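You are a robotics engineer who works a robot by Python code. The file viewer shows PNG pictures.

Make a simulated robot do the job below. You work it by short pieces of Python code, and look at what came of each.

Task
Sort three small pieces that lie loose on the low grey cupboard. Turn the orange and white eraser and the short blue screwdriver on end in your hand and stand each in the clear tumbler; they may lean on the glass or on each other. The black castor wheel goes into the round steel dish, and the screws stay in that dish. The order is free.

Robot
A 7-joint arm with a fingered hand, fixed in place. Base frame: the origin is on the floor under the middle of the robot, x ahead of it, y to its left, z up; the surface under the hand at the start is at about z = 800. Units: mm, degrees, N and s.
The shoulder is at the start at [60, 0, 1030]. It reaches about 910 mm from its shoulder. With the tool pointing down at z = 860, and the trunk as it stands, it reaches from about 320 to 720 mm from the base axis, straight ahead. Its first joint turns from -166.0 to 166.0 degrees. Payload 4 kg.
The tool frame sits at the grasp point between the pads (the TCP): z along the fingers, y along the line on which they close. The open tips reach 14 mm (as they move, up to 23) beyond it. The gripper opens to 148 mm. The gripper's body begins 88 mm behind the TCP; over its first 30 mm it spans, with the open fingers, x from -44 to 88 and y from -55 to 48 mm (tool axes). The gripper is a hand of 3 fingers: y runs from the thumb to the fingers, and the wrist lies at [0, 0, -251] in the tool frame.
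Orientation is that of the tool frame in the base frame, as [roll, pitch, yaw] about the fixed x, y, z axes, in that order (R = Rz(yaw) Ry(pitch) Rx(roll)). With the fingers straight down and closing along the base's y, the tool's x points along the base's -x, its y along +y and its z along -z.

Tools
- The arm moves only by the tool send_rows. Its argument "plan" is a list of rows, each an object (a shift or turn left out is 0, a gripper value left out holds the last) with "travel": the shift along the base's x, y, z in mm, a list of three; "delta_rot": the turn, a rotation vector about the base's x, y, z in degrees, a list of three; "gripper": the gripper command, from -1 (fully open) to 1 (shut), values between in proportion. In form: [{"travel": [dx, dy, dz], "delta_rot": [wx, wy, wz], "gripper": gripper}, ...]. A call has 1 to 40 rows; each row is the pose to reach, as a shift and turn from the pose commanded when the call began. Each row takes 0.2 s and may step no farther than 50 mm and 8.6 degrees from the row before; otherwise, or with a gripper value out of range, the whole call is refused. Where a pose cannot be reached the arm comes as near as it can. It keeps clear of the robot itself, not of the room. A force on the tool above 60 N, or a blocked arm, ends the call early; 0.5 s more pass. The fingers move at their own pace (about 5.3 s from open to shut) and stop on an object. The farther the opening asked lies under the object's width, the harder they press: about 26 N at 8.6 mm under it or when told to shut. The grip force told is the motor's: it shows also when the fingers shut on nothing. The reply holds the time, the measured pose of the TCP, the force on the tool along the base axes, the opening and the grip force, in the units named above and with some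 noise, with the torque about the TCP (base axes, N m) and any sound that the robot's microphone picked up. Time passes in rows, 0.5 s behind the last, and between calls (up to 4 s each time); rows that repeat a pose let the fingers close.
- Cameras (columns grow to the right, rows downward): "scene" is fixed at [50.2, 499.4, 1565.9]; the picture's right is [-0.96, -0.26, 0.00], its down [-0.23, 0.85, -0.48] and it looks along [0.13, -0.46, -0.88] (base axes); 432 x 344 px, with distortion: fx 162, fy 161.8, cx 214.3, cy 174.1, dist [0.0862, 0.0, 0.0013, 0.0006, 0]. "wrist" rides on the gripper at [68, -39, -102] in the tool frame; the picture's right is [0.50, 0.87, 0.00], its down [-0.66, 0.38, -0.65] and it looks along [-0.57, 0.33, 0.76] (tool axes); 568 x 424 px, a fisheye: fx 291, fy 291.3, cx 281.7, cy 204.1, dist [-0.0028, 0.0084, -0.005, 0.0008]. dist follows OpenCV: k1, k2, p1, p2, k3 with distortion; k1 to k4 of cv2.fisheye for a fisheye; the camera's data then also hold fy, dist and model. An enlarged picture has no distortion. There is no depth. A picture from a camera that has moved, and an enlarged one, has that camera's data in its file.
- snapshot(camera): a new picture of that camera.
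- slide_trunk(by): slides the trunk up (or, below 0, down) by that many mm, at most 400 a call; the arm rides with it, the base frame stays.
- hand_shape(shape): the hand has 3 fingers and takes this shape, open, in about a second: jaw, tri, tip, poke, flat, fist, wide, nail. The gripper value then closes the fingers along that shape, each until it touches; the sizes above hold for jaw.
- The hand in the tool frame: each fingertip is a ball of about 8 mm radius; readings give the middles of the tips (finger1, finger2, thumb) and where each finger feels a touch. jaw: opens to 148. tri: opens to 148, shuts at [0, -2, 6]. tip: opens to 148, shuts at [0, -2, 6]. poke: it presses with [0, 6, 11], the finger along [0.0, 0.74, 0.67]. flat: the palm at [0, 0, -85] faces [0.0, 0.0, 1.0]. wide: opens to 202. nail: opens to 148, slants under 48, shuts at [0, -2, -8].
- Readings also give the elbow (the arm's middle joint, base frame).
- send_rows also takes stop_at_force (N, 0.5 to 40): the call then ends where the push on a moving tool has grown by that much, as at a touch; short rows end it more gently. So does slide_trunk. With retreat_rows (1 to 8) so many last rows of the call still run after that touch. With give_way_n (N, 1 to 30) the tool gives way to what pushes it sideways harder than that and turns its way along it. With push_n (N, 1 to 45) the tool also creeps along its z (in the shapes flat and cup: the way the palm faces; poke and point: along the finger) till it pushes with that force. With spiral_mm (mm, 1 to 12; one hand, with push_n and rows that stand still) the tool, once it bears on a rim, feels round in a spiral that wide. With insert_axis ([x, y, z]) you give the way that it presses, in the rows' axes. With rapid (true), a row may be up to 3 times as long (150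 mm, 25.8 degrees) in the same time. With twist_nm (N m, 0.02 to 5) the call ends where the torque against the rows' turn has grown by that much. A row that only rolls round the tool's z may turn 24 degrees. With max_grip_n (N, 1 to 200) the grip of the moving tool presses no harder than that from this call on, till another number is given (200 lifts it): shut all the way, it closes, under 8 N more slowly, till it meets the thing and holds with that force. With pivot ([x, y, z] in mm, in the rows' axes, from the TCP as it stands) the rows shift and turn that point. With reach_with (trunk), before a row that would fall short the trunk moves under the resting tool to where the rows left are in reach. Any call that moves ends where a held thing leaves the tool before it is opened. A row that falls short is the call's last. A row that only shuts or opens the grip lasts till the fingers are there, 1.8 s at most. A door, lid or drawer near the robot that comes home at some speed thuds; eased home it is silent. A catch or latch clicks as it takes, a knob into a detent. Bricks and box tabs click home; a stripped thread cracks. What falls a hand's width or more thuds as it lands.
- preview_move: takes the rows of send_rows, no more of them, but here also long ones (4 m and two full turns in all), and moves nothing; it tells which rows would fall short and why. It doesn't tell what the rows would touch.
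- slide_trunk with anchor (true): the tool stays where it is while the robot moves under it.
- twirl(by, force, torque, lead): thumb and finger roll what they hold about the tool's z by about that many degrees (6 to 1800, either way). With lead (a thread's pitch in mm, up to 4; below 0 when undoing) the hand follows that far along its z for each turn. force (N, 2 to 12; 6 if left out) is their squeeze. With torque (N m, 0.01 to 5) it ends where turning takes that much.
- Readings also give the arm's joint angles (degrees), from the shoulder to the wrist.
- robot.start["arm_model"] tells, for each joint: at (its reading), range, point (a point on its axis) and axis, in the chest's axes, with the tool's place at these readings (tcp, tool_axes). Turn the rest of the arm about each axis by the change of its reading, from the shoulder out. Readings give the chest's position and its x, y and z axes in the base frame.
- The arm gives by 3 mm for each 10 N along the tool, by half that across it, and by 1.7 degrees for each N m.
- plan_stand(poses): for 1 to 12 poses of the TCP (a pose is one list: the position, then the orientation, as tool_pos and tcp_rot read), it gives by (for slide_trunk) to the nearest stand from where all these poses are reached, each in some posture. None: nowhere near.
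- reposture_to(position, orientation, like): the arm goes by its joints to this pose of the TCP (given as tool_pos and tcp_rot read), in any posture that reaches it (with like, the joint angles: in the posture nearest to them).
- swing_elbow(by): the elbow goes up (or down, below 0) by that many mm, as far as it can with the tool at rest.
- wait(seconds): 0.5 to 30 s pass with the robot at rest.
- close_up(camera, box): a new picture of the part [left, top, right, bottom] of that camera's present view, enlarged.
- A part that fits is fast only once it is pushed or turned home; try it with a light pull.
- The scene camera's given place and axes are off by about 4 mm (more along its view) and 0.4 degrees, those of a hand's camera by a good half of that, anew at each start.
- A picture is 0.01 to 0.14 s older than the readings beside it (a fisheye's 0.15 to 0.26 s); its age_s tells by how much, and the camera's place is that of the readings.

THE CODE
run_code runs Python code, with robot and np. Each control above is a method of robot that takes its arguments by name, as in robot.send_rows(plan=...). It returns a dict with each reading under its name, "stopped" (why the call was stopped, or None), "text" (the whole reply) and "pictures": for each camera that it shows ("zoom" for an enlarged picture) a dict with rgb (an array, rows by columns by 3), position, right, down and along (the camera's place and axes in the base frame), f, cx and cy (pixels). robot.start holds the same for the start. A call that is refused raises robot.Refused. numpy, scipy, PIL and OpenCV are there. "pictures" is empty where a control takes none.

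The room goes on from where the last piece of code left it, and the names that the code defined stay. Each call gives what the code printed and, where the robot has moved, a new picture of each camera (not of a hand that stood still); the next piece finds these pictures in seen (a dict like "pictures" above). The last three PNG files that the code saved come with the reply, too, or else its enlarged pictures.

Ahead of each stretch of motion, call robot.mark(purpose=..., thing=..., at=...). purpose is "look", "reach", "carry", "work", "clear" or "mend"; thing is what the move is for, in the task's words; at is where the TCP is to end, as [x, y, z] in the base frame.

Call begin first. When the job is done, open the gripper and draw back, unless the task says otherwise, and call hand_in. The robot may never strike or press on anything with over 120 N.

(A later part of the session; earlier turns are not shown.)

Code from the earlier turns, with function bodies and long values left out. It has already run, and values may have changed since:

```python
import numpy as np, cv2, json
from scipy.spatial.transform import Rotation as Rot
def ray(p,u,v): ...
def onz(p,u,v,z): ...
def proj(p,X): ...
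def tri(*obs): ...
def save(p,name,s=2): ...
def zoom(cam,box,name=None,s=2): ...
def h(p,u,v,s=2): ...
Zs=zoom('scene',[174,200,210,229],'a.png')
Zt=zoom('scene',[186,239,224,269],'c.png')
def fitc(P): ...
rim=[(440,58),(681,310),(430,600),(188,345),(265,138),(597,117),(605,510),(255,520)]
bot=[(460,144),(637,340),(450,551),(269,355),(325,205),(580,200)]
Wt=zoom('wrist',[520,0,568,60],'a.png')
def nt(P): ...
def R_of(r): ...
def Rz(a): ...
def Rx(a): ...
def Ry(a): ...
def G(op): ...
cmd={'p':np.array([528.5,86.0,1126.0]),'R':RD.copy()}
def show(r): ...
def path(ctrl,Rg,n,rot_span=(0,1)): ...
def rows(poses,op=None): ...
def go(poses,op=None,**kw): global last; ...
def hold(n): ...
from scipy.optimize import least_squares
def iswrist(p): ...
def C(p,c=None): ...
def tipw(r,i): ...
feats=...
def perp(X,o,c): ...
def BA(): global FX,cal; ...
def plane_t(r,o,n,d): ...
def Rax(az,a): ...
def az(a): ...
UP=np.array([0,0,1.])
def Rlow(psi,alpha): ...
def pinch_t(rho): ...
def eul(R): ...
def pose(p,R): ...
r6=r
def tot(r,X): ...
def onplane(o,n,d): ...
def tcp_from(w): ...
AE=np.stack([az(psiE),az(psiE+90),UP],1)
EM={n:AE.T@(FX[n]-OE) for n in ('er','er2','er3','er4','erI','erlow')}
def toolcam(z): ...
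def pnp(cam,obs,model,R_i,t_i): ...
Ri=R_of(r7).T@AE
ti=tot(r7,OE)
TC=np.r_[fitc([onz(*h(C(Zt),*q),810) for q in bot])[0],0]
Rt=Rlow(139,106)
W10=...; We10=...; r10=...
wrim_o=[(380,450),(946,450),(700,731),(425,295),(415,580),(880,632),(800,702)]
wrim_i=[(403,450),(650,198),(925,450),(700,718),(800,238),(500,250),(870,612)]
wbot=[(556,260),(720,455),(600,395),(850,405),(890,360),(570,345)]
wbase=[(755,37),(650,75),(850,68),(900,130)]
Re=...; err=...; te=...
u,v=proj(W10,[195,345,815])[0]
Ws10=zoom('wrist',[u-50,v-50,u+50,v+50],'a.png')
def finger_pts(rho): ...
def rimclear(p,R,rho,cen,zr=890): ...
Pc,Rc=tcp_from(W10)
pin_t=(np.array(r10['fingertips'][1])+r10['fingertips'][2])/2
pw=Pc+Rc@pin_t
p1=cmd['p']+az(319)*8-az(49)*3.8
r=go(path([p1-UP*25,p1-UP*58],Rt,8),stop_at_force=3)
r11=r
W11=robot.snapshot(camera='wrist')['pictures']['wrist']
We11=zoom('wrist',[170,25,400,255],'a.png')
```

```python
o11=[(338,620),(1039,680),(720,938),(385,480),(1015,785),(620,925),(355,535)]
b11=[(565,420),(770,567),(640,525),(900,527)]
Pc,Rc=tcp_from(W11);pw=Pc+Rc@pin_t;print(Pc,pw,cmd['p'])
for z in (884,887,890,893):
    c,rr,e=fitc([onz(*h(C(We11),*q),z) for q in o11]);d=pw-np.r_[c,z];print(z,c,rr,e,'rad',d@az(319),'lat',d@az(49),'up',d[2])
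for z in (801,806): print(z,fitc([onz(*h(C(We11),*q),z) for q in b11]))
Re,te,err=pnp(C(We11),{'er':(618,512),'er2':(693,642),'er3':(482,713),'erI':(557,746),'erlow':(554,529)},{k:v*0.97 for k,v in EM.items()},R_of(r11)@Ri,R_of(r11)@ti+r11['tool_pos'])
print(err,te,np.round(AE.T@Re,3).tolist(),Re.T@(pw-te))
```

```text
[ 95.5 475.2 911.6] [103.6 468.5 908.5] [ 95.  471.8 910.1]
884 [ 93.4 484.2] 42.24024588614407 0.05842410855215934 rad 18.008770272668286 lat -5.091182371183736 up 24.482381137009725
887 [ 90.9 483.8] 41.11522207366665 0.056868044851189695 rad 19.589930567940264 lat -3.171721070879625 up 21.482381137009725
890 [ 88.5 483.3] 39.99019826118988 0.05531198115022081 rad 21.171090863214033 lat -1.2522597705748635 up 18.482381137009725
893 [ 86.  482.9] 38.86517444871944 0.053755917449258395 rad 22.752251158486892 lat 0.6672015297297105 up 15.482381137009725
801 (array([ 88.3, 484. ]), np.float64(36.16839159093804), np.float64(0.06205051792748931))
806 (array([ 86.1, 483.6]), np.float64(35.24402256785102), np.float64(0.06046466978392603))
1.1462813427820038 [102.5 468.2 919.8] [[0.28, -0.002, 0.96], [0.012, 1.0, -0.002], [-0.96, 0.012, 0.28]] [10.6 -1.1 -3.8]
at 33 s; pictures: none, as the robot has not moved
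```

```python
p1=cmd['p']+az(49)*0.8-UP*13.5
r=go(path([p1],Rt,4),stop_at_force=1.5);r12=r
We12=zoom('wrist',[170,25,400,255],'a.png')
```

```text
clock: 33.7
tool_pos: [97.2, 474.9, 896.6]
tcp_rot: [-171.9, 13.8, 169.6]
ft_force: [-1.3, -0.4, 1.0]
moment: [-0.01, 0.0, -0.01]
opening: 22.4
grip_force: 6.4
shape: jaw
fingertips: [[9.0, 4.5, 2.4], [-16.1, 9.3, 6.3], [0.1, -18.6, 5.8]]
touch: [-, [-15.3, 5.7, 6.3], [-3.0, -14.0, 6.3]]
joint angles: [-87.8, 36.2, 5.5, 86.2, -15.7, 69.8, 21.0]
elbow: [64.4, 230.0, 1279.0]
joints allow a turn about the tool's z of: [130.0, -220.0]
trunk travel left (down, up): [-465.0, 125.0]
chest position: [-0.3, -0.4, 1030.1]
chest axes: [[1.0, 0.0001, 0.0001], [-0.0001, 1.0, -0.0002], [-0.0001, 0.0002, 1.0]]
at 34 s; pictures: scene, wrist, a.png
```

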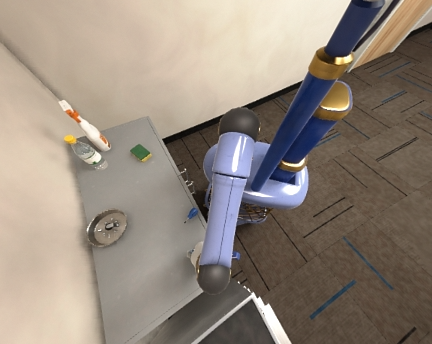

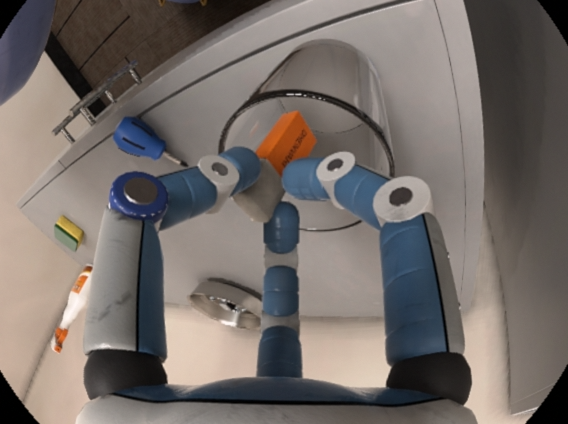

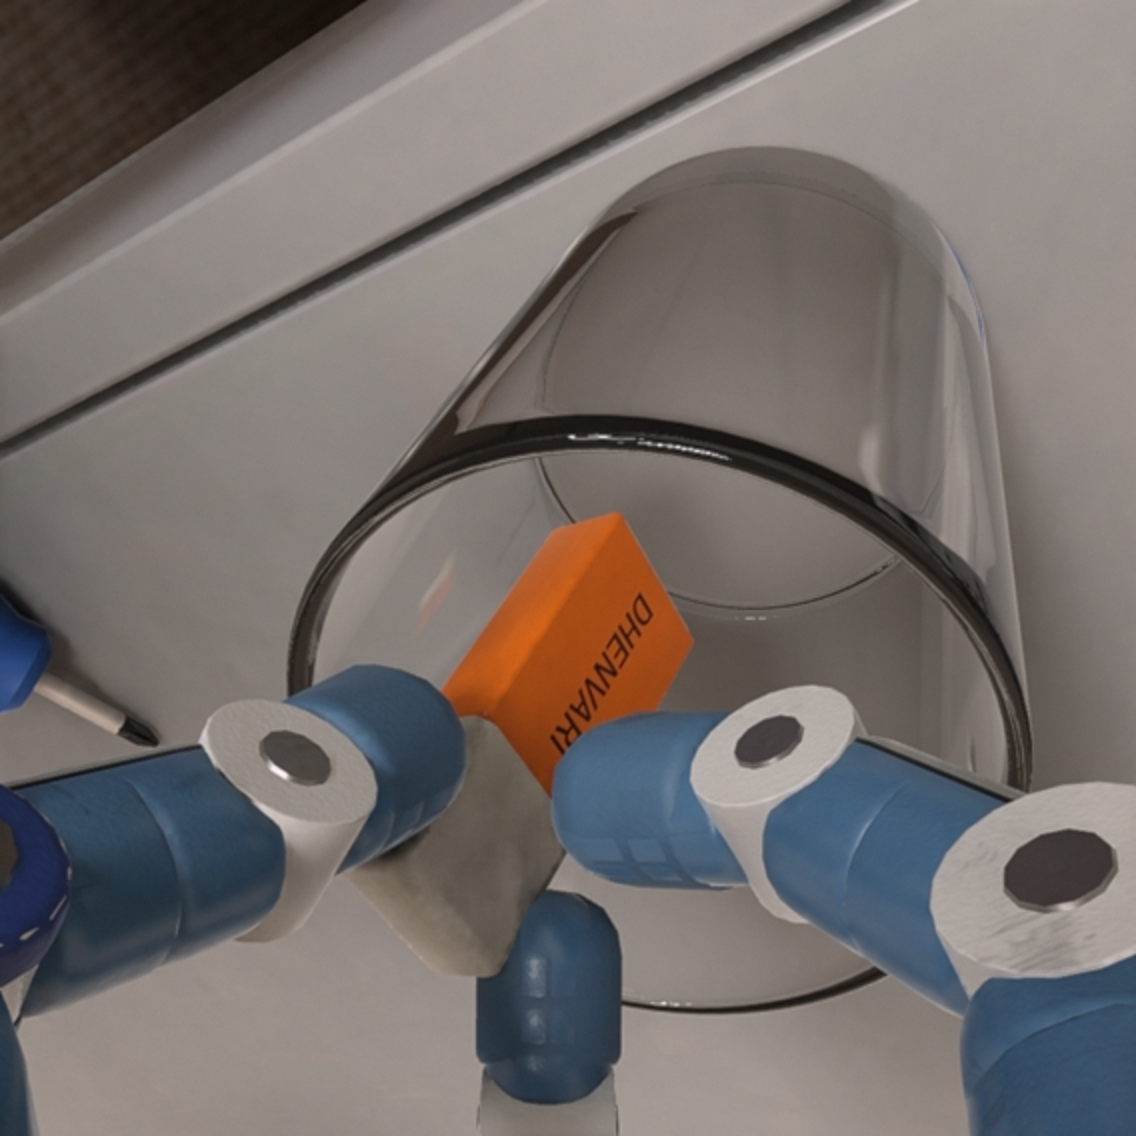

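```python
robot.mark(purpose='clear',thing='orange and white eraser',at=[97,475,897])
r=go(hold(3),op=31);r13=r
W13=robot.snapshot(camera='wrist')['pictures']['wrist']
We13=zoom('wrist',[210,25,400,215],'a.png')
```

```text
clock: 35.2
tool_pos: [96.0, 475.6, 898.0]
tcp_rot: [-171.9, 13.9, 169.6]
ft_force: [-0.8, 0.2, 0.8]
mean force: [-0.78, 0.18, 0.32]
moment: [0.0, -0.04, 0.0]
opening: 30.8
grip_force: 0.0
shape: jaw
fingertips: [[12.5, 6.5, 2.1], [-19.8, 12.0, 5.2], [0.3, -23.4, 6.0]]
touch: [-, [-26.6, 12.2, 10.1], -]
joint angles: [-87.9, 36.1, 5.6, 86.4, -15.7, 69.7, 21.1]
elbow: [64.4, 230.0, 1279.0]
joints allow a turn about the tool's z of: [130.0, -220.0]
trunk travel left (down, up): [-465.0, 125.0]
chest position: [-0.4, -0.4, 1030.1]
chest axes: [[1.0, 0.0, 0.0002], [0.0, 1.0, -0.0002], [-0.0002, 0.0002, 1.0]]
at 35 s; pictures: scene, wrist, a.png
```

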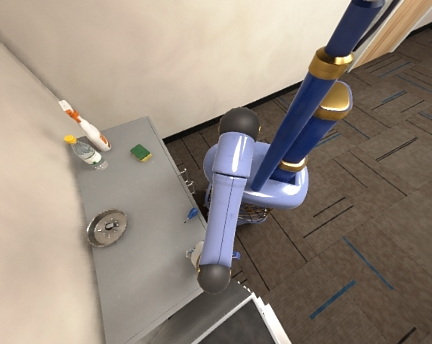

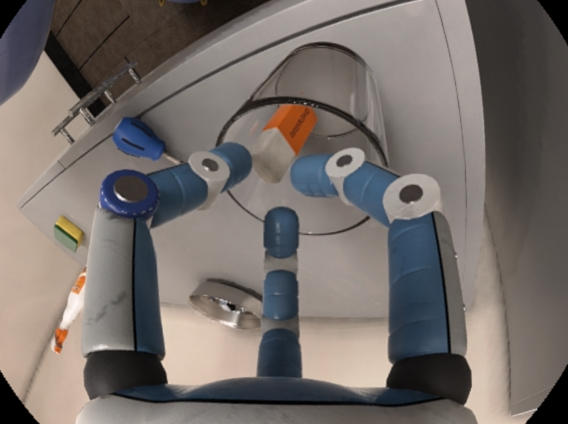

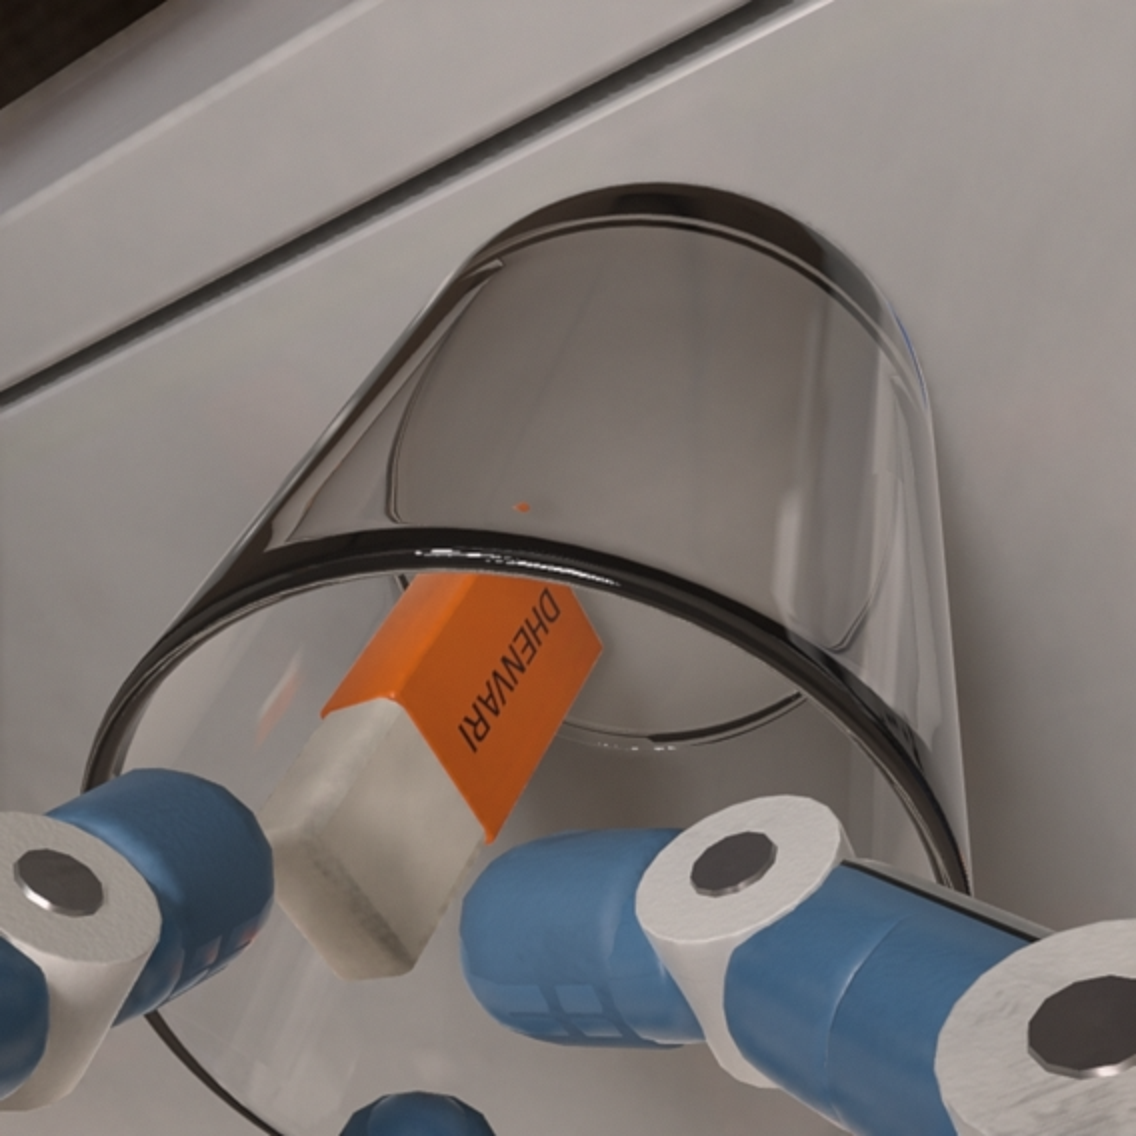

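```python
p0=cmd['p'].copy();R_=cmd['R'].copy()
robot.mark(purpose='clear',thing='clear tumbler',at=[95,474,945])
st=[(-.4,.5),(-.9,1.2),(-1.4,2.1),(-1.8,3.2),(-2,5),(-2,9),(-2,17),(-2,29),(-2,41),(-2,48)]
r=go([(p0+[a,0,b],R_) for a,b in st]);r14=r
W14=robot.snapshot(camera='wrist')['pictures']['wrist']
We14=zoom('wrist',[230,15,390,175],'a.png')
u,v=proj(W14,[195,345,815])[0]
Ws14=zoom('wrist',[u-50,v-50,u+50,v+50],'b.png')
feats['sdtip']=[h(Zs,251,542),h(Wt,548,899),h(Ws10,1011,896),h(We11,186,710)]
feats['sdroot']=[h(Zs,352,424),h(Ws10,815,767),h(We11,73,648)]
feats['sdapex']=[h(Zs,537,205),h(Ws10,385,497)]
feats['rib1a']=[h(Zs,508,273),h(Ws10,470,586),h(Wt,657,648)]
feats['rib1b']=[h(Zs,427,365),h(Ws10,668,706),h(Wt,620,746)]
feats['rib2a']=[h(Zs,556,311),h(Ws10,540,467)]
feats['rib2b']=[h(Zs,469,394),h(Ws10,721,607)]
feats['rib3a']=[h(Zs,448,217),h(Ws10,421,675),h(Wt,572,676)]
feats['rib3b']=[h(Zs,376,318),h(Ws10,621,773),h(Wt,554,765)]
BA()
```

```text
clock: 37.5
tool_pos: [93.9, 475.1, 944.3]
tcp_rot: [-171.9, 13.8, 169.6]
ft_force: [-0.6, -1.1, -0.1]
moment: [-0.01, -0.01, 0.02]
opening: 31.6
grip_force: 0.1
shape: jaw
fingertips: [[19.9, 12.0, 6.0], [-20.0, 11.7, 5.1], [0.3, -23.4, 6.0]]
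joint angles: [-87.7, 32.8, 6.2, 83.0, -15.1, 76.2, 19.7]
elbow: [61.5, 213.0, 1289.5]
joints allow a turn about the tool's z of: [110.0, -210.0]
trunk travel left (down, up): [-465.0, 125.0]
chest position: [-0.2, -0.5, 1030.1]
chest axes: [[1.0, 0.0, 0.0], [0.0, 1.0, -0.0001], [0.0, 0.0001, 1.0]]
cal [2.55, -1.34, 0.52, 0.44, 0.07, -0.19, -5.32, 1.36, -1.56, -0.79, 0.46, -0.3]
known [1.2, 0.5, 0.8, 1.1, 1.9, 1.6, 0.9, 0.6, 0.7, 1.1, 0.7]
axle [444.7 192.7 817.5] [0.4, 0.7, 1.3, 0.4]
stem [417.  164.9 808.5] [0.2, 0.7, 1.1, 0.3]
cA [435.  173.  817.3] [0.6, 1.0, 1.0, 0.3]
cB [425.1 182.9 818. ] [0.3, 0.8, 1.2, 0.4]
cAlow [435.5 173.1 800.5] [0.9, 1.2, 0.3]
cBlow [425.2 183.  800.7] [0.3, 0.4, 1.0, 0.6]
sdtip [219.2 390.2 800.3] [1.5, 3.4, 1.6, 1.4]
spot1 [498.5 125.7 800.3] [1.1, 1.3]
spot2 [258.3 315.3 800.3] [0.4, 2.3, 2.0]
er [210.6 574.  813.5] [0.2, 2.7, 0.2]
ax5 [514.2 483.7 836.5] [0.3, 0.2]
sc2 [479.1 491.3 815.3] [0.8, 0.6]
er2 [224.5 590.7 813.4] [0.3, 0.3]
er3 [239.2 549.4 814.3] [0.2, 0.3]
er4 [253.2 565.4 814.5] [0.2, 0.3]
erI [242.3 561.3 814.5] [0.3, 0.3]
erlow [210.6 574.5 801.1] [0.4, 0.6]
spot3 [195.1 584.4 797.8] [0.6, 1.2]
tdip [259.7 500.1 855.6] [0.4, 0.3]
tpip [270.  468.3 864. ] [0.5, 0.3]
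fdip [253.9 542.2 901.1] [0.0, 0.0]
fpip [269.9 527.3 926. ] [0.0, 0.0]
sdroot [208.6 363.7 803.5] [0.4, 1.2, 1.7]
sdapex [185.4 315.2 814.6] [0.0, 0.1]
rib1a [185.5 331.4 823.2] [0.3, 0.9, 4.7]
rib1b [195.8 351.5 817.2] [0.3, 0.2, 4.2]
rib2a [175.8 333.1 810.9] [0.3, 0.6]
rib2b [188.1 352.1 805.3] [0.0, 0.1]
rib3a [201.2 322.6 819.3] [0.8, 2.7, 2.0]
rib3b [209.  344.4 814.6] [0.5, 1.5, 1.6]
at 38 s; pictures: scene, wrist, a.png, b.png
```

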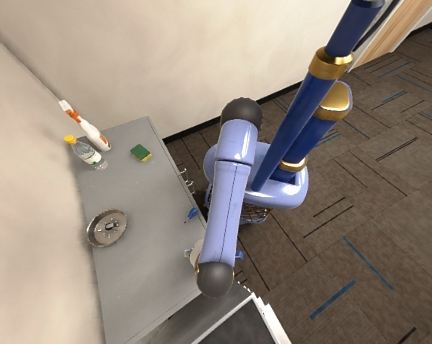

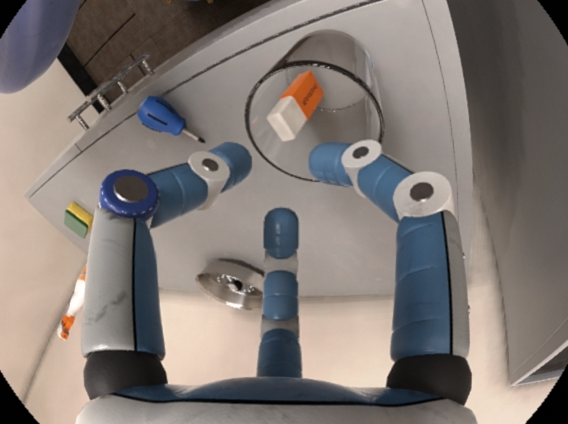

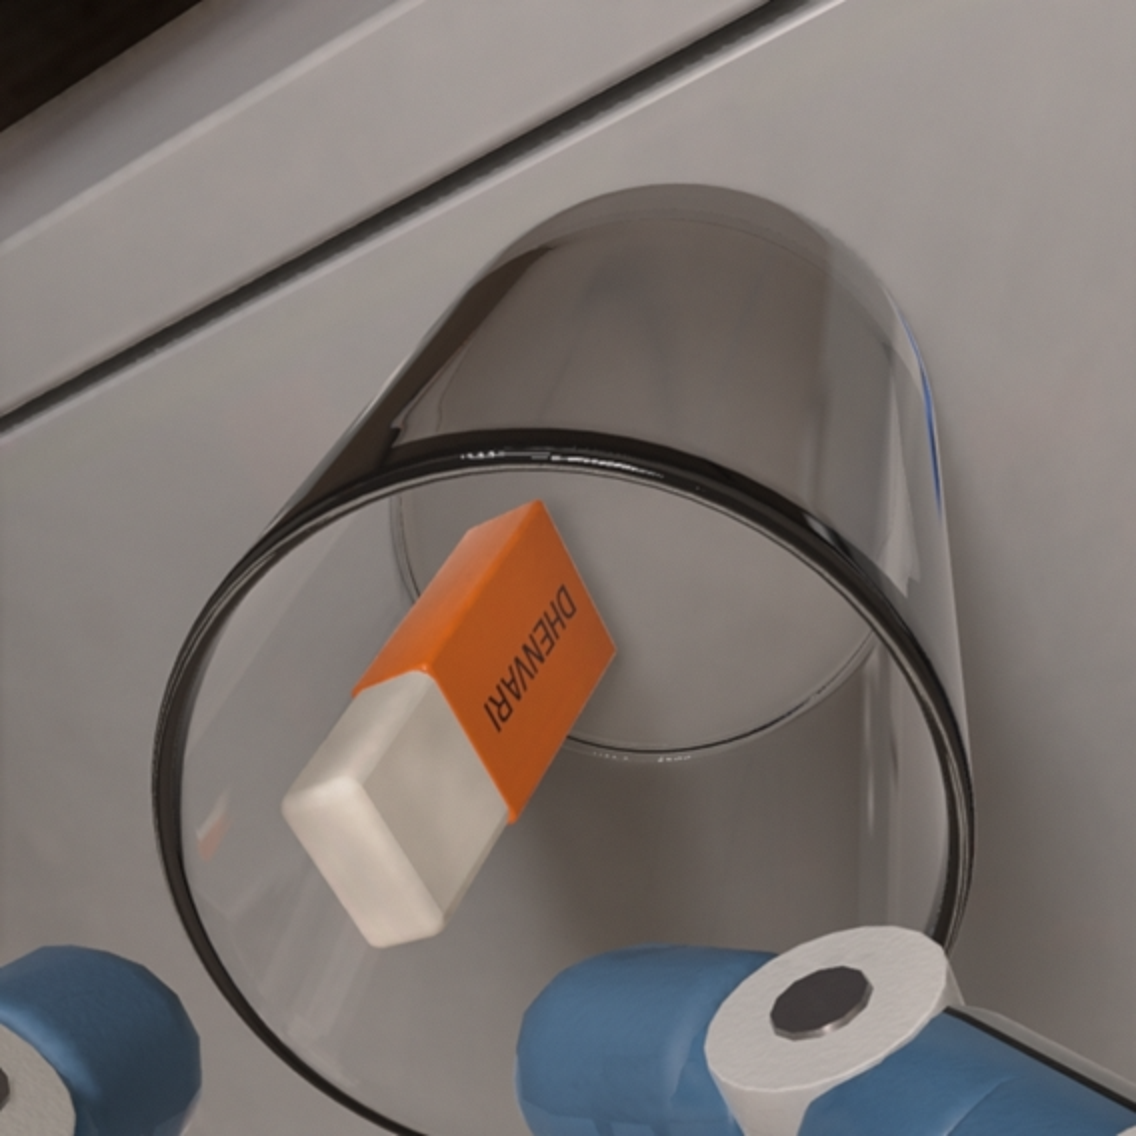

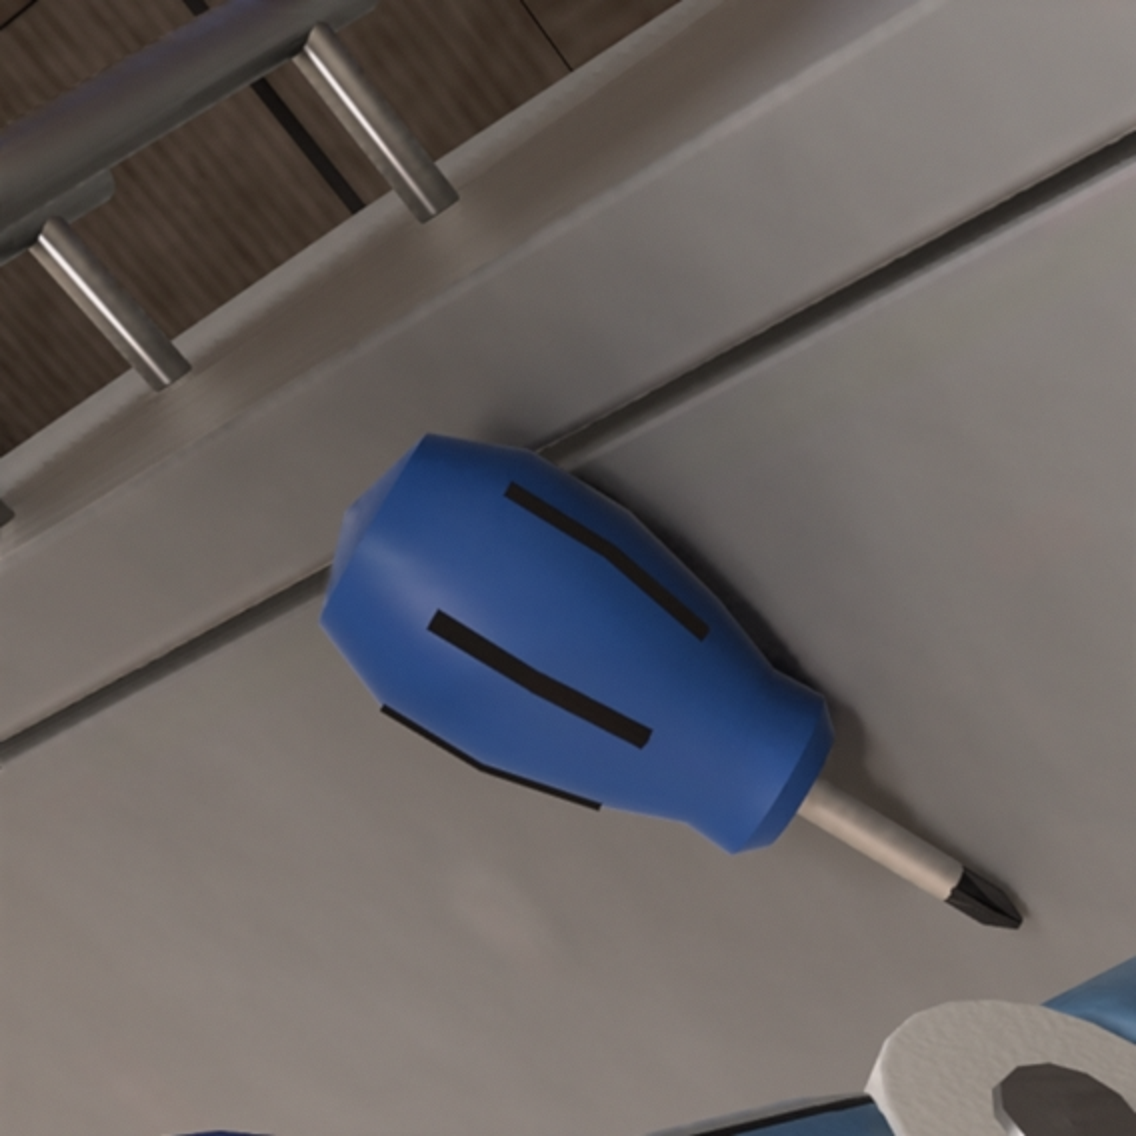

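```python
for k in ('sdapex','rib1a','rib1b','rib2a','rib2b','rib3a','rib3b','sdroot'): feats.pop(k)
feats['sdtip']=feats['sdtip'][:2]
import io,contextlib
with contextlib.redirect_stdout(io.StringIO()): BA()
Re,te,err=pnp(C(We14),{'er':(539,500),'er2':(616,653),'er3':(427,668),'er4':(513,824),'erI':(491,718),'erlow':(469,531)},{k:v*0.97 for k,v in EM.items()},Re,np.array([104,468,865.]))
print(err,te,np.round(AE.T@Re,3).tolist(),'inner base edge',te+Re@[59,0,0],'outer',te+Re@[59,0,-12.7])
o14=[(151,790),(975,820),(215,600),(215,990),(365,1130),(955,940)]
print(fitc([onz(*h(C(We14),*q),890) for q in o14]))
tipS=onz(*h(C(Zs),251,542),802.5);apx=onz(*h(C(Zs),537,205),822)
aS=(tipS-apx);LS=np.linalg.norm(aS);aS/=LS;psiS=np.degrees(np.arctan2(aS[1],aS[0]));print(tipS,apx,LS,psiS,np.degrees(np.arcsin(aS[2])))
def prof(o):
    O,D=ray(C(o[0]),o[1],o[2]);n=np.cross(aS,D);n/=np.linalg.norm(n)
    s=np.linalg.solve(np.stack([aS,n,-D],1),O-apx);return round(s[0],1),round(s[1],1)
print([prof(h(Zs,*q)) for q in [(480,179),(436,199),(394,246),(368,296),(348,347),(323,373),(326,398)]])
print([prof(h(Zs,*q)) for q in [(573,257),(563,301),(524,355),(470,395),(427,415),(408,443),(385,446)]])
am=robot.start['arm_model'];AT=np.array(am['at']);AP=np.array(am['point']);AX=np.array(am['axis']);RG=np.array(am['range'])
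def fk(q,zc=1030.1):
    M=np.eye(4);pts=[]
    for i in range(7):
        pts.append(M[:3,:3]@AP[i]+M[:3,3])
        R=Rot.from_rotvec(AX[i]/np.linalg.norm(AX[i])*np.radians(q[i]-AT[i])).as_matrix();H=np.eye(4);H[:3,:3]=R;H[:3,3]=AP[i]-R@AP[i];M=M@H
    o=np.array([0,-.4,zc]);return M[:3,:3]@am['tcp']+M[:3,3]+o,M[:3,:3]@np.array(am['tool_axes']).T,np.array(pts)+o
for rr in (r6,r14): print(fk(rr['joint angles'])[0],rr['tool_pos'])
def ik(p,R,q0,zc,w=0.01):
    def f(q):
        P,M,_=fk(q,zc);return np.r_[P-p,Rot.from_matrix(M@R.T).as_rotvec(degrees=True)*4,w*(q-q0)]
    s=least_squares(f,np.clip(q0,RG[:,0]+1,RG[:,1]-1),bounds=(RG[:,0],RG[:,1]));return s.x,np.linalg.norm(s.fun[:6])
gS=apx+aS*13
for al in (25,30,35,40,45,50,60):
    R=Rlow(psiS,al);p=gS-R@pinch_t(28)
    for dz in (0,-150,-250,-330):
        q,e=ik(p,R,np.array([-68,-10,0,135,0,20,60.]),1030+dz);pts=fk(q,1030+dz)[2]
        print(al,dz,q,round(e,1),'elbow',pts[3],'wrist',pts[5])
```

```text
1.9860151254055154 [103.5 466.9 884.9] [[0.227, -0.002, 0.974], [0.001, 1.0, 0.002], [-0.974, 0.001, 0.227]] inner base edge [ 93.3 475.6 827.5] outer [102.7 467.5 824.6]
(array([ 95.6, 481.4]), np.float64(41.305983399095716), np.float64(0.2897859135406475))
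[219.8 389.7 802.5] [184.  317.2 822. ] 83.15150535940768 63.7165763320363 -13.56284029390751
[(np.float64(3.4), np.float64(-11.8)), (np.float64(11.8), np.float64(-15.8)), (np.float64(23.7), np.float64(-16.0)), (np.float64(34.1), np.float64(-13.6)), (np.float64(43.8), np.float64(-10.1)), (np.float64(50.6), np.float64(-10.5)), (np.float64(53.8), np.float64(-7.0))]
[(np.float64(3.0), np.float64(11.9)), (np.float64(10.5), np.float64(15.9)), (np.float64(23.1), np.float64(16.9)), (np.float64(35.5), np.float64(13.9)), (np.float64(43.7), np.float64(10.1)), (np.float64(50.0), np.float64(10.7)), (np.float64(53.2), np.float64(7.7))]
[267.7 538.6 857.8] [269.3, 539.5, 857.7]
[ 94.3 473.7 945.6] [93.9, 475.1, 944.3]
25 0 [ -63.5   69.7   24.   147.    25.2 -115.    49.4] 88.6 elbow [ 192.5  299.1 1115.7] wrist [ 41.3 184.1 851.3]
25 -150 [-30.4 -21.1  41.8 147.  -21.2  -0.2  96.5] 82.4 elbow [ -35.1  -28.  1204. ] wrist [  97.3  209.5 1025. ]
25 -250 [-60.  -33.9  11.1 147.  -16.3   8.7  84.3] 35.5 elbow [ -25.1 -133.7 1079.6] wrist [ 94.7 153.4 984. ]
25 -330 [-59.9 -42.    8.5 144.2   0.7  12.6  65.5] 0.0 elbow [ -44.4 -169.6  974.4] wrist [ 89.3 125.2 940.1]
30 0 [ -21.2   98.4   71.9  147.    18.  -115.   -17.4] 91.5 elbow [356.2 151.9 970.1] wrist [ 44.5 241.6 943.2]
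30 -150 [-40.4 -19.   31.4 147.  -19.3   2.5  91.2] 67.5 elbow [ -13.5  -37.9 1208.6] wrist [ 106.4  205.2 1028.4]
30 -250 [-61.9 -33.6   9.  147.  -13.3  10.8  80.4] 20.4 elbow [ -18.8 -135.7 1080.4] wrist [ 98.3 152.3 984.2]
30 -330 [-60.9 -39.8   7.6 140.   -0.6  19.7  66.2] 0.0 elbow [ -35.6 -162.1  981.9] wrist [ 94.4 135.4 959.4]
35 0 [-138.1   45.2  -60.8  147.   -15.8  -30.6  115.4] 83.0 elbow [-105.8  191.1 1254.9] wrist [  94.6  253.8 1006.2]
35 -150 [-48.2 -18.   23.2 147.  -17.4   5.   87.1] 52.5 elbow [   1.2  -44.5 1210.7] wrist [ 112.7  202.4 1030.3]
35 -250 [-61.5 -33.5   8.6 147.   -6.   12.5  72.6] 5.4 elbow [ -19.3 -134.6 1080.8] wrist [101.4 151.8 984. ]
35 -330 [-62.  -37.2   6.7 135.7  -1.4  26.5  66.6] 0.0 elbow [ -26.1 -152.6  990.2] wrist [100.2 147.2 977.6]
40 0 [-124.9   30.7  -51.9  147.   -15.6  -24.7   99.7] 70.6 elbow [ -26.   172.7 1308.1] wrist [ 118.   250.6 1026.9]
40 -150 [-54.1 -17.4  17.1 147.  -15.2   7.3  83.5] 37.5 elbow [  11.6  -48.9 1211.8] wrist [ 117.3  200.4 1031.2]
40 -250 [-60.6 -32.1   8.6 144.3  -0.9  17.7  67.1] 0.0 elbow [ -17.6 -126.9 1084.6] wrist [106.6 160.2 994.7]
40 -330 [-63.  -34.3   5.9 131.3  -1.9  33.1  66.8] 0.0 elbow [ -16.2 -141.2  998.6] wrist [106.6 160.2 994.7]
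45 0 [-114.2   23.3  -42.7  147.   -13.6  -19.6   90.2] 56.9 elbow [  17.8  153.5 1328.8] wrist [ 129.5  247.6 1037.9]
45 -150 [-58.1 -17.1  12.8 147.  -12.4   9.4  79.7] 22.4 elbow [  18.6  -51.3 1212.4] wrist [ 121.   199.1 1031.4]
45 -250 [-62.1 -29.5   7.3 140.1  -1.9  24.4  67.6] 0.0 elbow [  -7.  -116.7 1091.1] wrist [ 113.7  174.6 1010.4]
45 -330 [-63.9 -31.3   5.2 127.   -2.1  39.4  66.8] 0.0 elbow [  -6.3 -127.9 1006.8] wrist [ 113.7  174.6 1010.4]
50 0 [-104.4   18.9  -33.7  147.   -10.8  -15.3   83.2] 42.7 elbow [  45.1  138.2 1338.7] wrist [ 136.3  245.3 1045.1]
50 -150 [-59.5 -16.9  10.8 147.   -7.9  11.3  74.5] 7.3 elbow [  21.7  -51.7 1212.7] wrist [ 124.   198.4 1031.2]
50 -250 [-63.5 -26.6   6.  135.8  -2.4  30.8  67.7] 0.0 elbow [   3.7 -104.4 1097.5] wrist [ 121.4  190.2 1024.6]
50 -330 [-64.7 -28.    4.5 122.6  -2.2  45.5  66.7] 0.0 elbow [   3.5 -113.1 1014.5] wrist [ 121.4  190.2 1024.6]
60 0 [-87.7  14.6 -17.8 147.   -3.4  -8.3  71.4] 13.5 elbow [  75.8  117.6 1347.1] wrist [ 144.1  242.  1054.1]
60 -150 [-63.9 -13.2   6.  140.6  -4.8  22.7  70.4] 0.0 elbow [  38.2  -36.  1216.2] wrist [ 138.3  224.3 1048.3]
60 -250 [-65.7 -20.2   3.8 127.3  -2.4  43.   67.2] 0.0 elbow [  23.8  -74.4 1108.6] wrist [ 138.3  224.3 1048.3]
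60 -330 [-66.2 -21.1   3.2 113.8  -2.   57.4  66.3] 0.0 elbow [  22.8  -79.3 1027.4] wrist [ 138.3  224.3 1048.3]
at 38 s; pictures: none, as the robot has not moved
```

```python
cmd['p']=(tcp_from(W14)[0]+r14['tool_pos']+fk(r14['joint angles'])[0])/3
RS=Rlow(psiS,31)
dn=-az(psiS)*np.sin(np.radians(13.5))-UP*np.cos(np.radians(13.5))
pinS=apx+aS*13.5+dn*8.8;PS=pinS-RS@pinch_t(26.5);print(pinS,PS)
print(robot.plan_stand(poses=[pose(PS,RS),pose(PS+UP*40,RS)])['text'])
robot.mark(purpose='reach',thing='short blue screwdriver',at=[float(x) for x in PS])
P=path([[190,335,945]],Rlow(psiS,62),13)
pv=robot.preview_move(plan=rows(P,52))['text'];print(pv)
if pv.startswith('every row'):
    r=go(P,op=52);r15=r
    Zt15=zoom('scene',[186,239,224,269],'a.png')
    save(robot.snapshot(camera='scene')['pictures']['scene'],'b.png',3)
```

```text
[188.9 327.1 810.3] [189.7 328.7 824.7]
by: -300.0
every row is in reach
fingertips at the last pose, as now bent (base frame): [[202.0, 356.0, 951.0], [206.0, 319.0, 935.0], [170.0, 337.0, 935.0]]
Traceback (most recent call last):
  File "code32", line 11, in <module>
    r=go(P,op=52);r15=r
  File "code7", line 35, in go
    r=robot.send_rows(plan=rows(poses,op),**kw);last=r
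Refused: row 5 steps farther than a row can; nothing moved
at 38 s; pictures: scene, wrist
```

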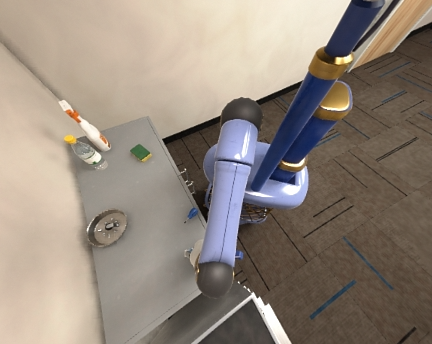

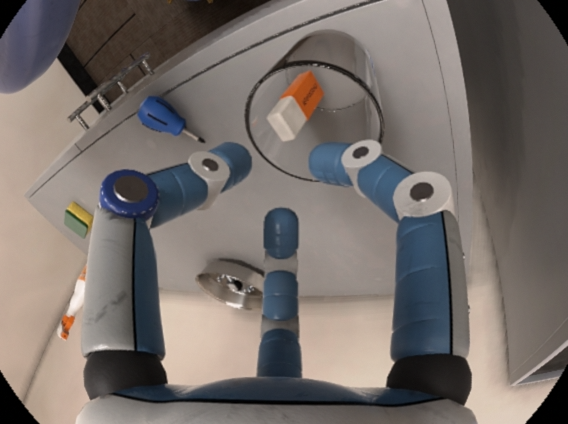

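```python
P=path([[190,335,945]],Rlow(psiS,62),17)
r=go(P,op=52);r15=r
Zt15=zoom('scene',[186,239,224,269],'a.png')
save(robot.snapshot(camera='scene')['pictures']['scene'],'b.png',3)
```

```text
clock: 41.2
tool_pos: [191.7, 335.3, 945.4]
tcp_rot: [165.1, -23.9, 96.9]
ft_force: [-0.1, 0.2, -0.2]
moment: [0.03, 0.03, 0.02]
opening: 52.2
grip_force: 0.0
shape: jaw
fingertips: [[28.9, 17.1, 6.3], [-28.9, 17.2, 5.4], [0.3, -34.2, 6.3]]
joint angles: [-73.3, -8.4, -2.0, 143.1, -12.7, 18.0, 78.6]
elbow: [56.8, -13.0, 1367.8]
joints allow a turn about the tool's z of: [150.0, -310.0]
trunk travel left (down, up): [-465.0, 125.0]
chest position: [-0.3, -0.5, 1030.1]
chest axes: [[1.0, 0.0, 0.0001], [0.0, 1.0, -0.0001], [-0.0001, 0.0001, 1.0]]
at 41 s; pictures: scene, wrist, a.png, b.png
```

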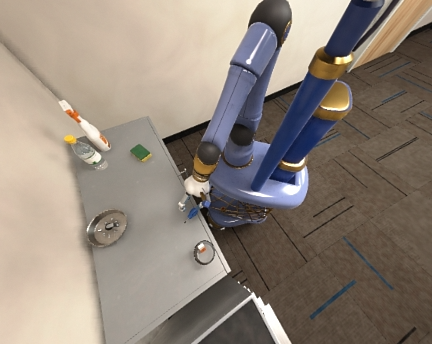

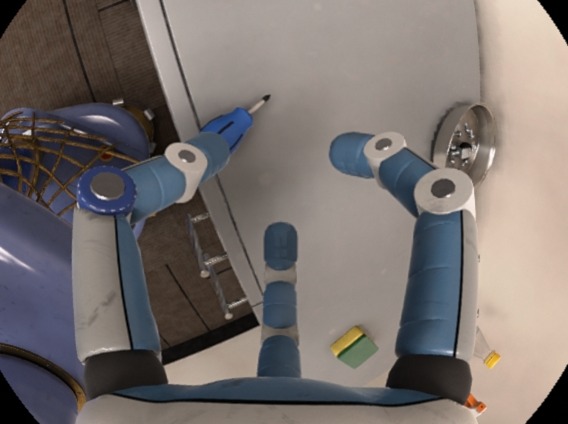

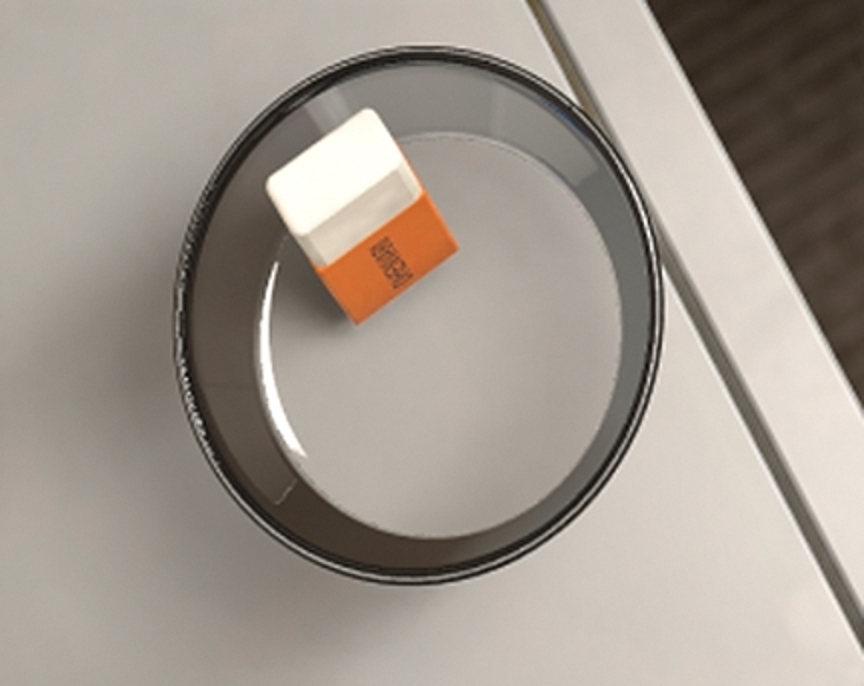

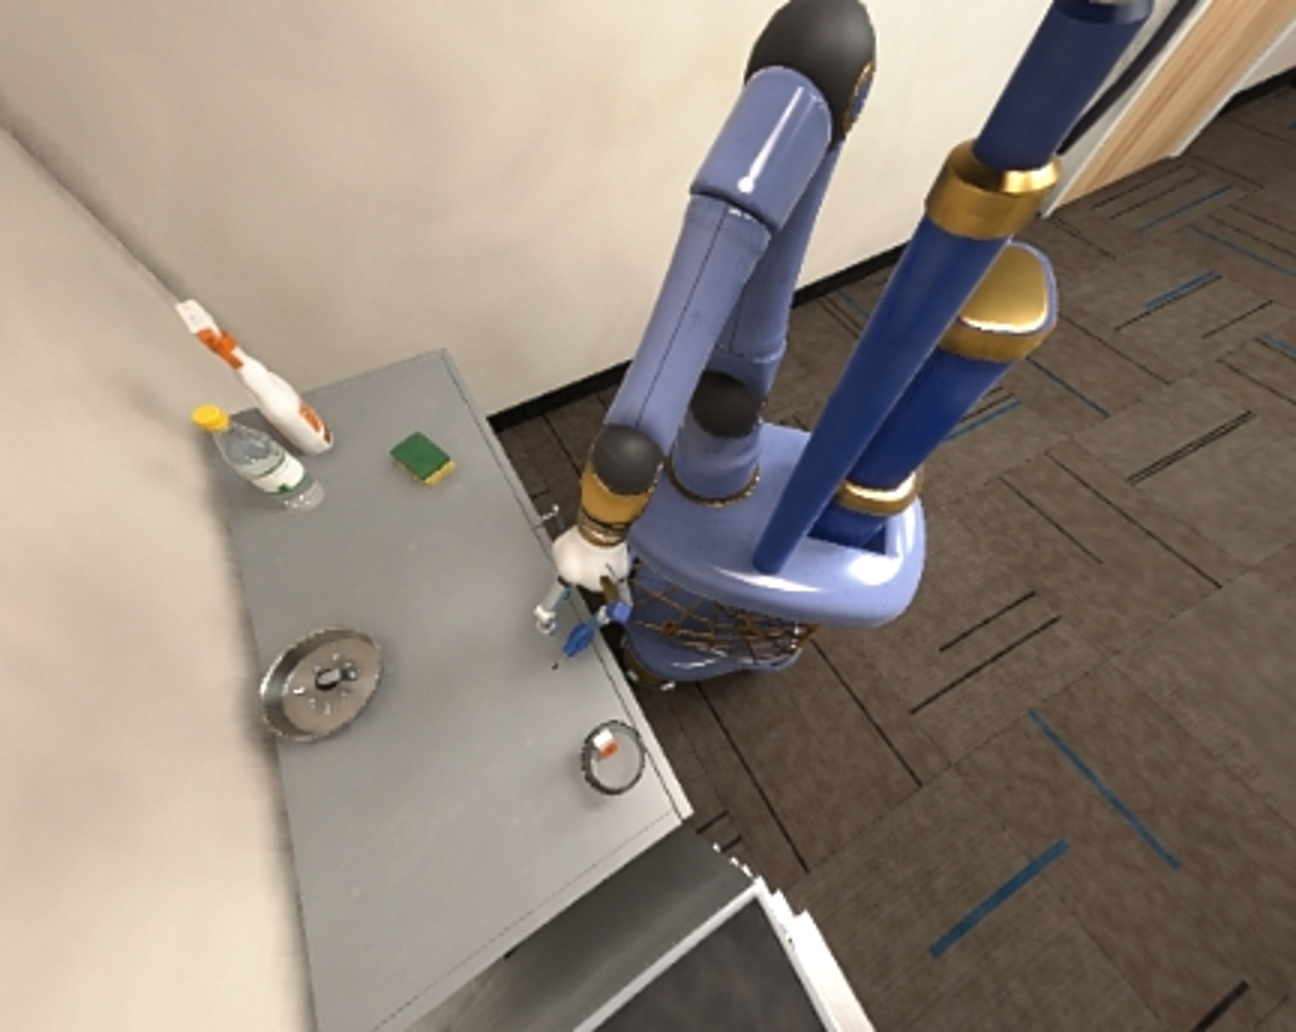

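```python
r=robot.slide_trunk(by=-320,anchor=True);print(r['text']);r16=r
W16=robot.snapshot(camera='wrist')['pictures']['wrist']
def sync(r,w):
    cmd['p']=(tcp_from(w)[0]+r['tool_pos']+fk(r['joint angles'],r['chest position'][2])[0])/3;cmd['R']=R_of(r)
sync(r16,W16);print(cmd['p'])
PSpre=PS+UP*32-az(psiS)*6
P=path([PSpre],RS,12)
print(robot.preview_move(plan=rows(P+[(PS,RS)]))['text'])
```

```text
clock: 46.4
tool_pos: [189.5, 334.4, 945.7]
tcp_rot: [165.1, -23.8, 96.9]
ft_force: [-0.7, -0.1, -0.2]
moment: [-0.03, 0.02, -0.01]
opening: 52.2
grip_force: 0.1
shape: jaw
fingertips: [[28.9, 17.1, 6.3], [-28.9, 17.2, 5.4], [0.3, -34.2, 6.3]]
joint angles: [-81.6, -16.3, -7.0, 90.3, -7.2, 78.4, 70.4]
elbow: [53.2, -61.1, 1042.3]
trunk travel left (down, up): [-145.0, 445.0]
chest position: [-0.0, 0.2, 711.3]
chest axes: [[1.0, 0.0, 0.0], [0.0, 1.0, -0.0001], [0.0, 0.0001, 1.0]]
[190.7 335.2 946.1]
every row is in reach
fingertips at the last pose, as now bent (base frame): [[200.0, 348.0, 850.0], [215.0, 312.0, 807.0], [162.0, 338.0, 807.0]]
at 46 s; pictures: scene, wrist
```

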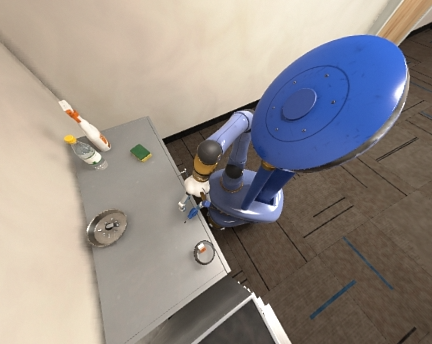

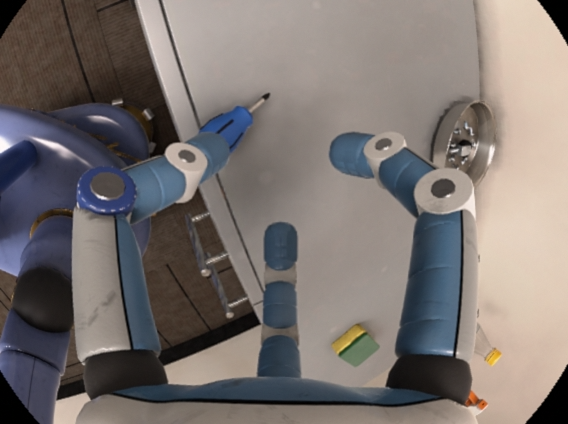

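```python
r=go(P);r17=r
W17=robot.snapshot(camera='wrist')['pictures']['wrist']
Ws17=zoom('wrist',[150,60,370,280],'a.png')
Zs17=zoom('scene',[166,186,222,231],'b.png',3)
```

```text
clock: 49.1
tool_pos: [188.0, 323.5, 855.0]
tcp_rot: [140.3, -48.2, 111.7]
ft_force: [0.1, -0.2, 0.3]
moment: [0.01, -0.02, 0.0]
opening: 52.4
grip_force: 0.1
shape: jaw
fingertips: [[28.9, 17.1, 6.3], [-28.9, 17.2, 5.4], [0.3, -34.2, 6.3]]
joint angles: [-72.0, -40.7, 2.0, 137.9, -18.8, 25.3, 83.6]
elbow: [-1.6, -182.5, 990.1]
joints allow a turn about the tool's z of: [110.0, -300.0]
trunk travel left (down, up): [-145.0, 445.0]
chest position: [0.3, -1.5, 709.7]
chest axes: [[1.0, 0.0, 0.0002], [0.0, 1.0, 0.0], [-0.0002, 0.0, 1.0]]
at 49 s; pictures: scene, wrist, a.png, b.png
```

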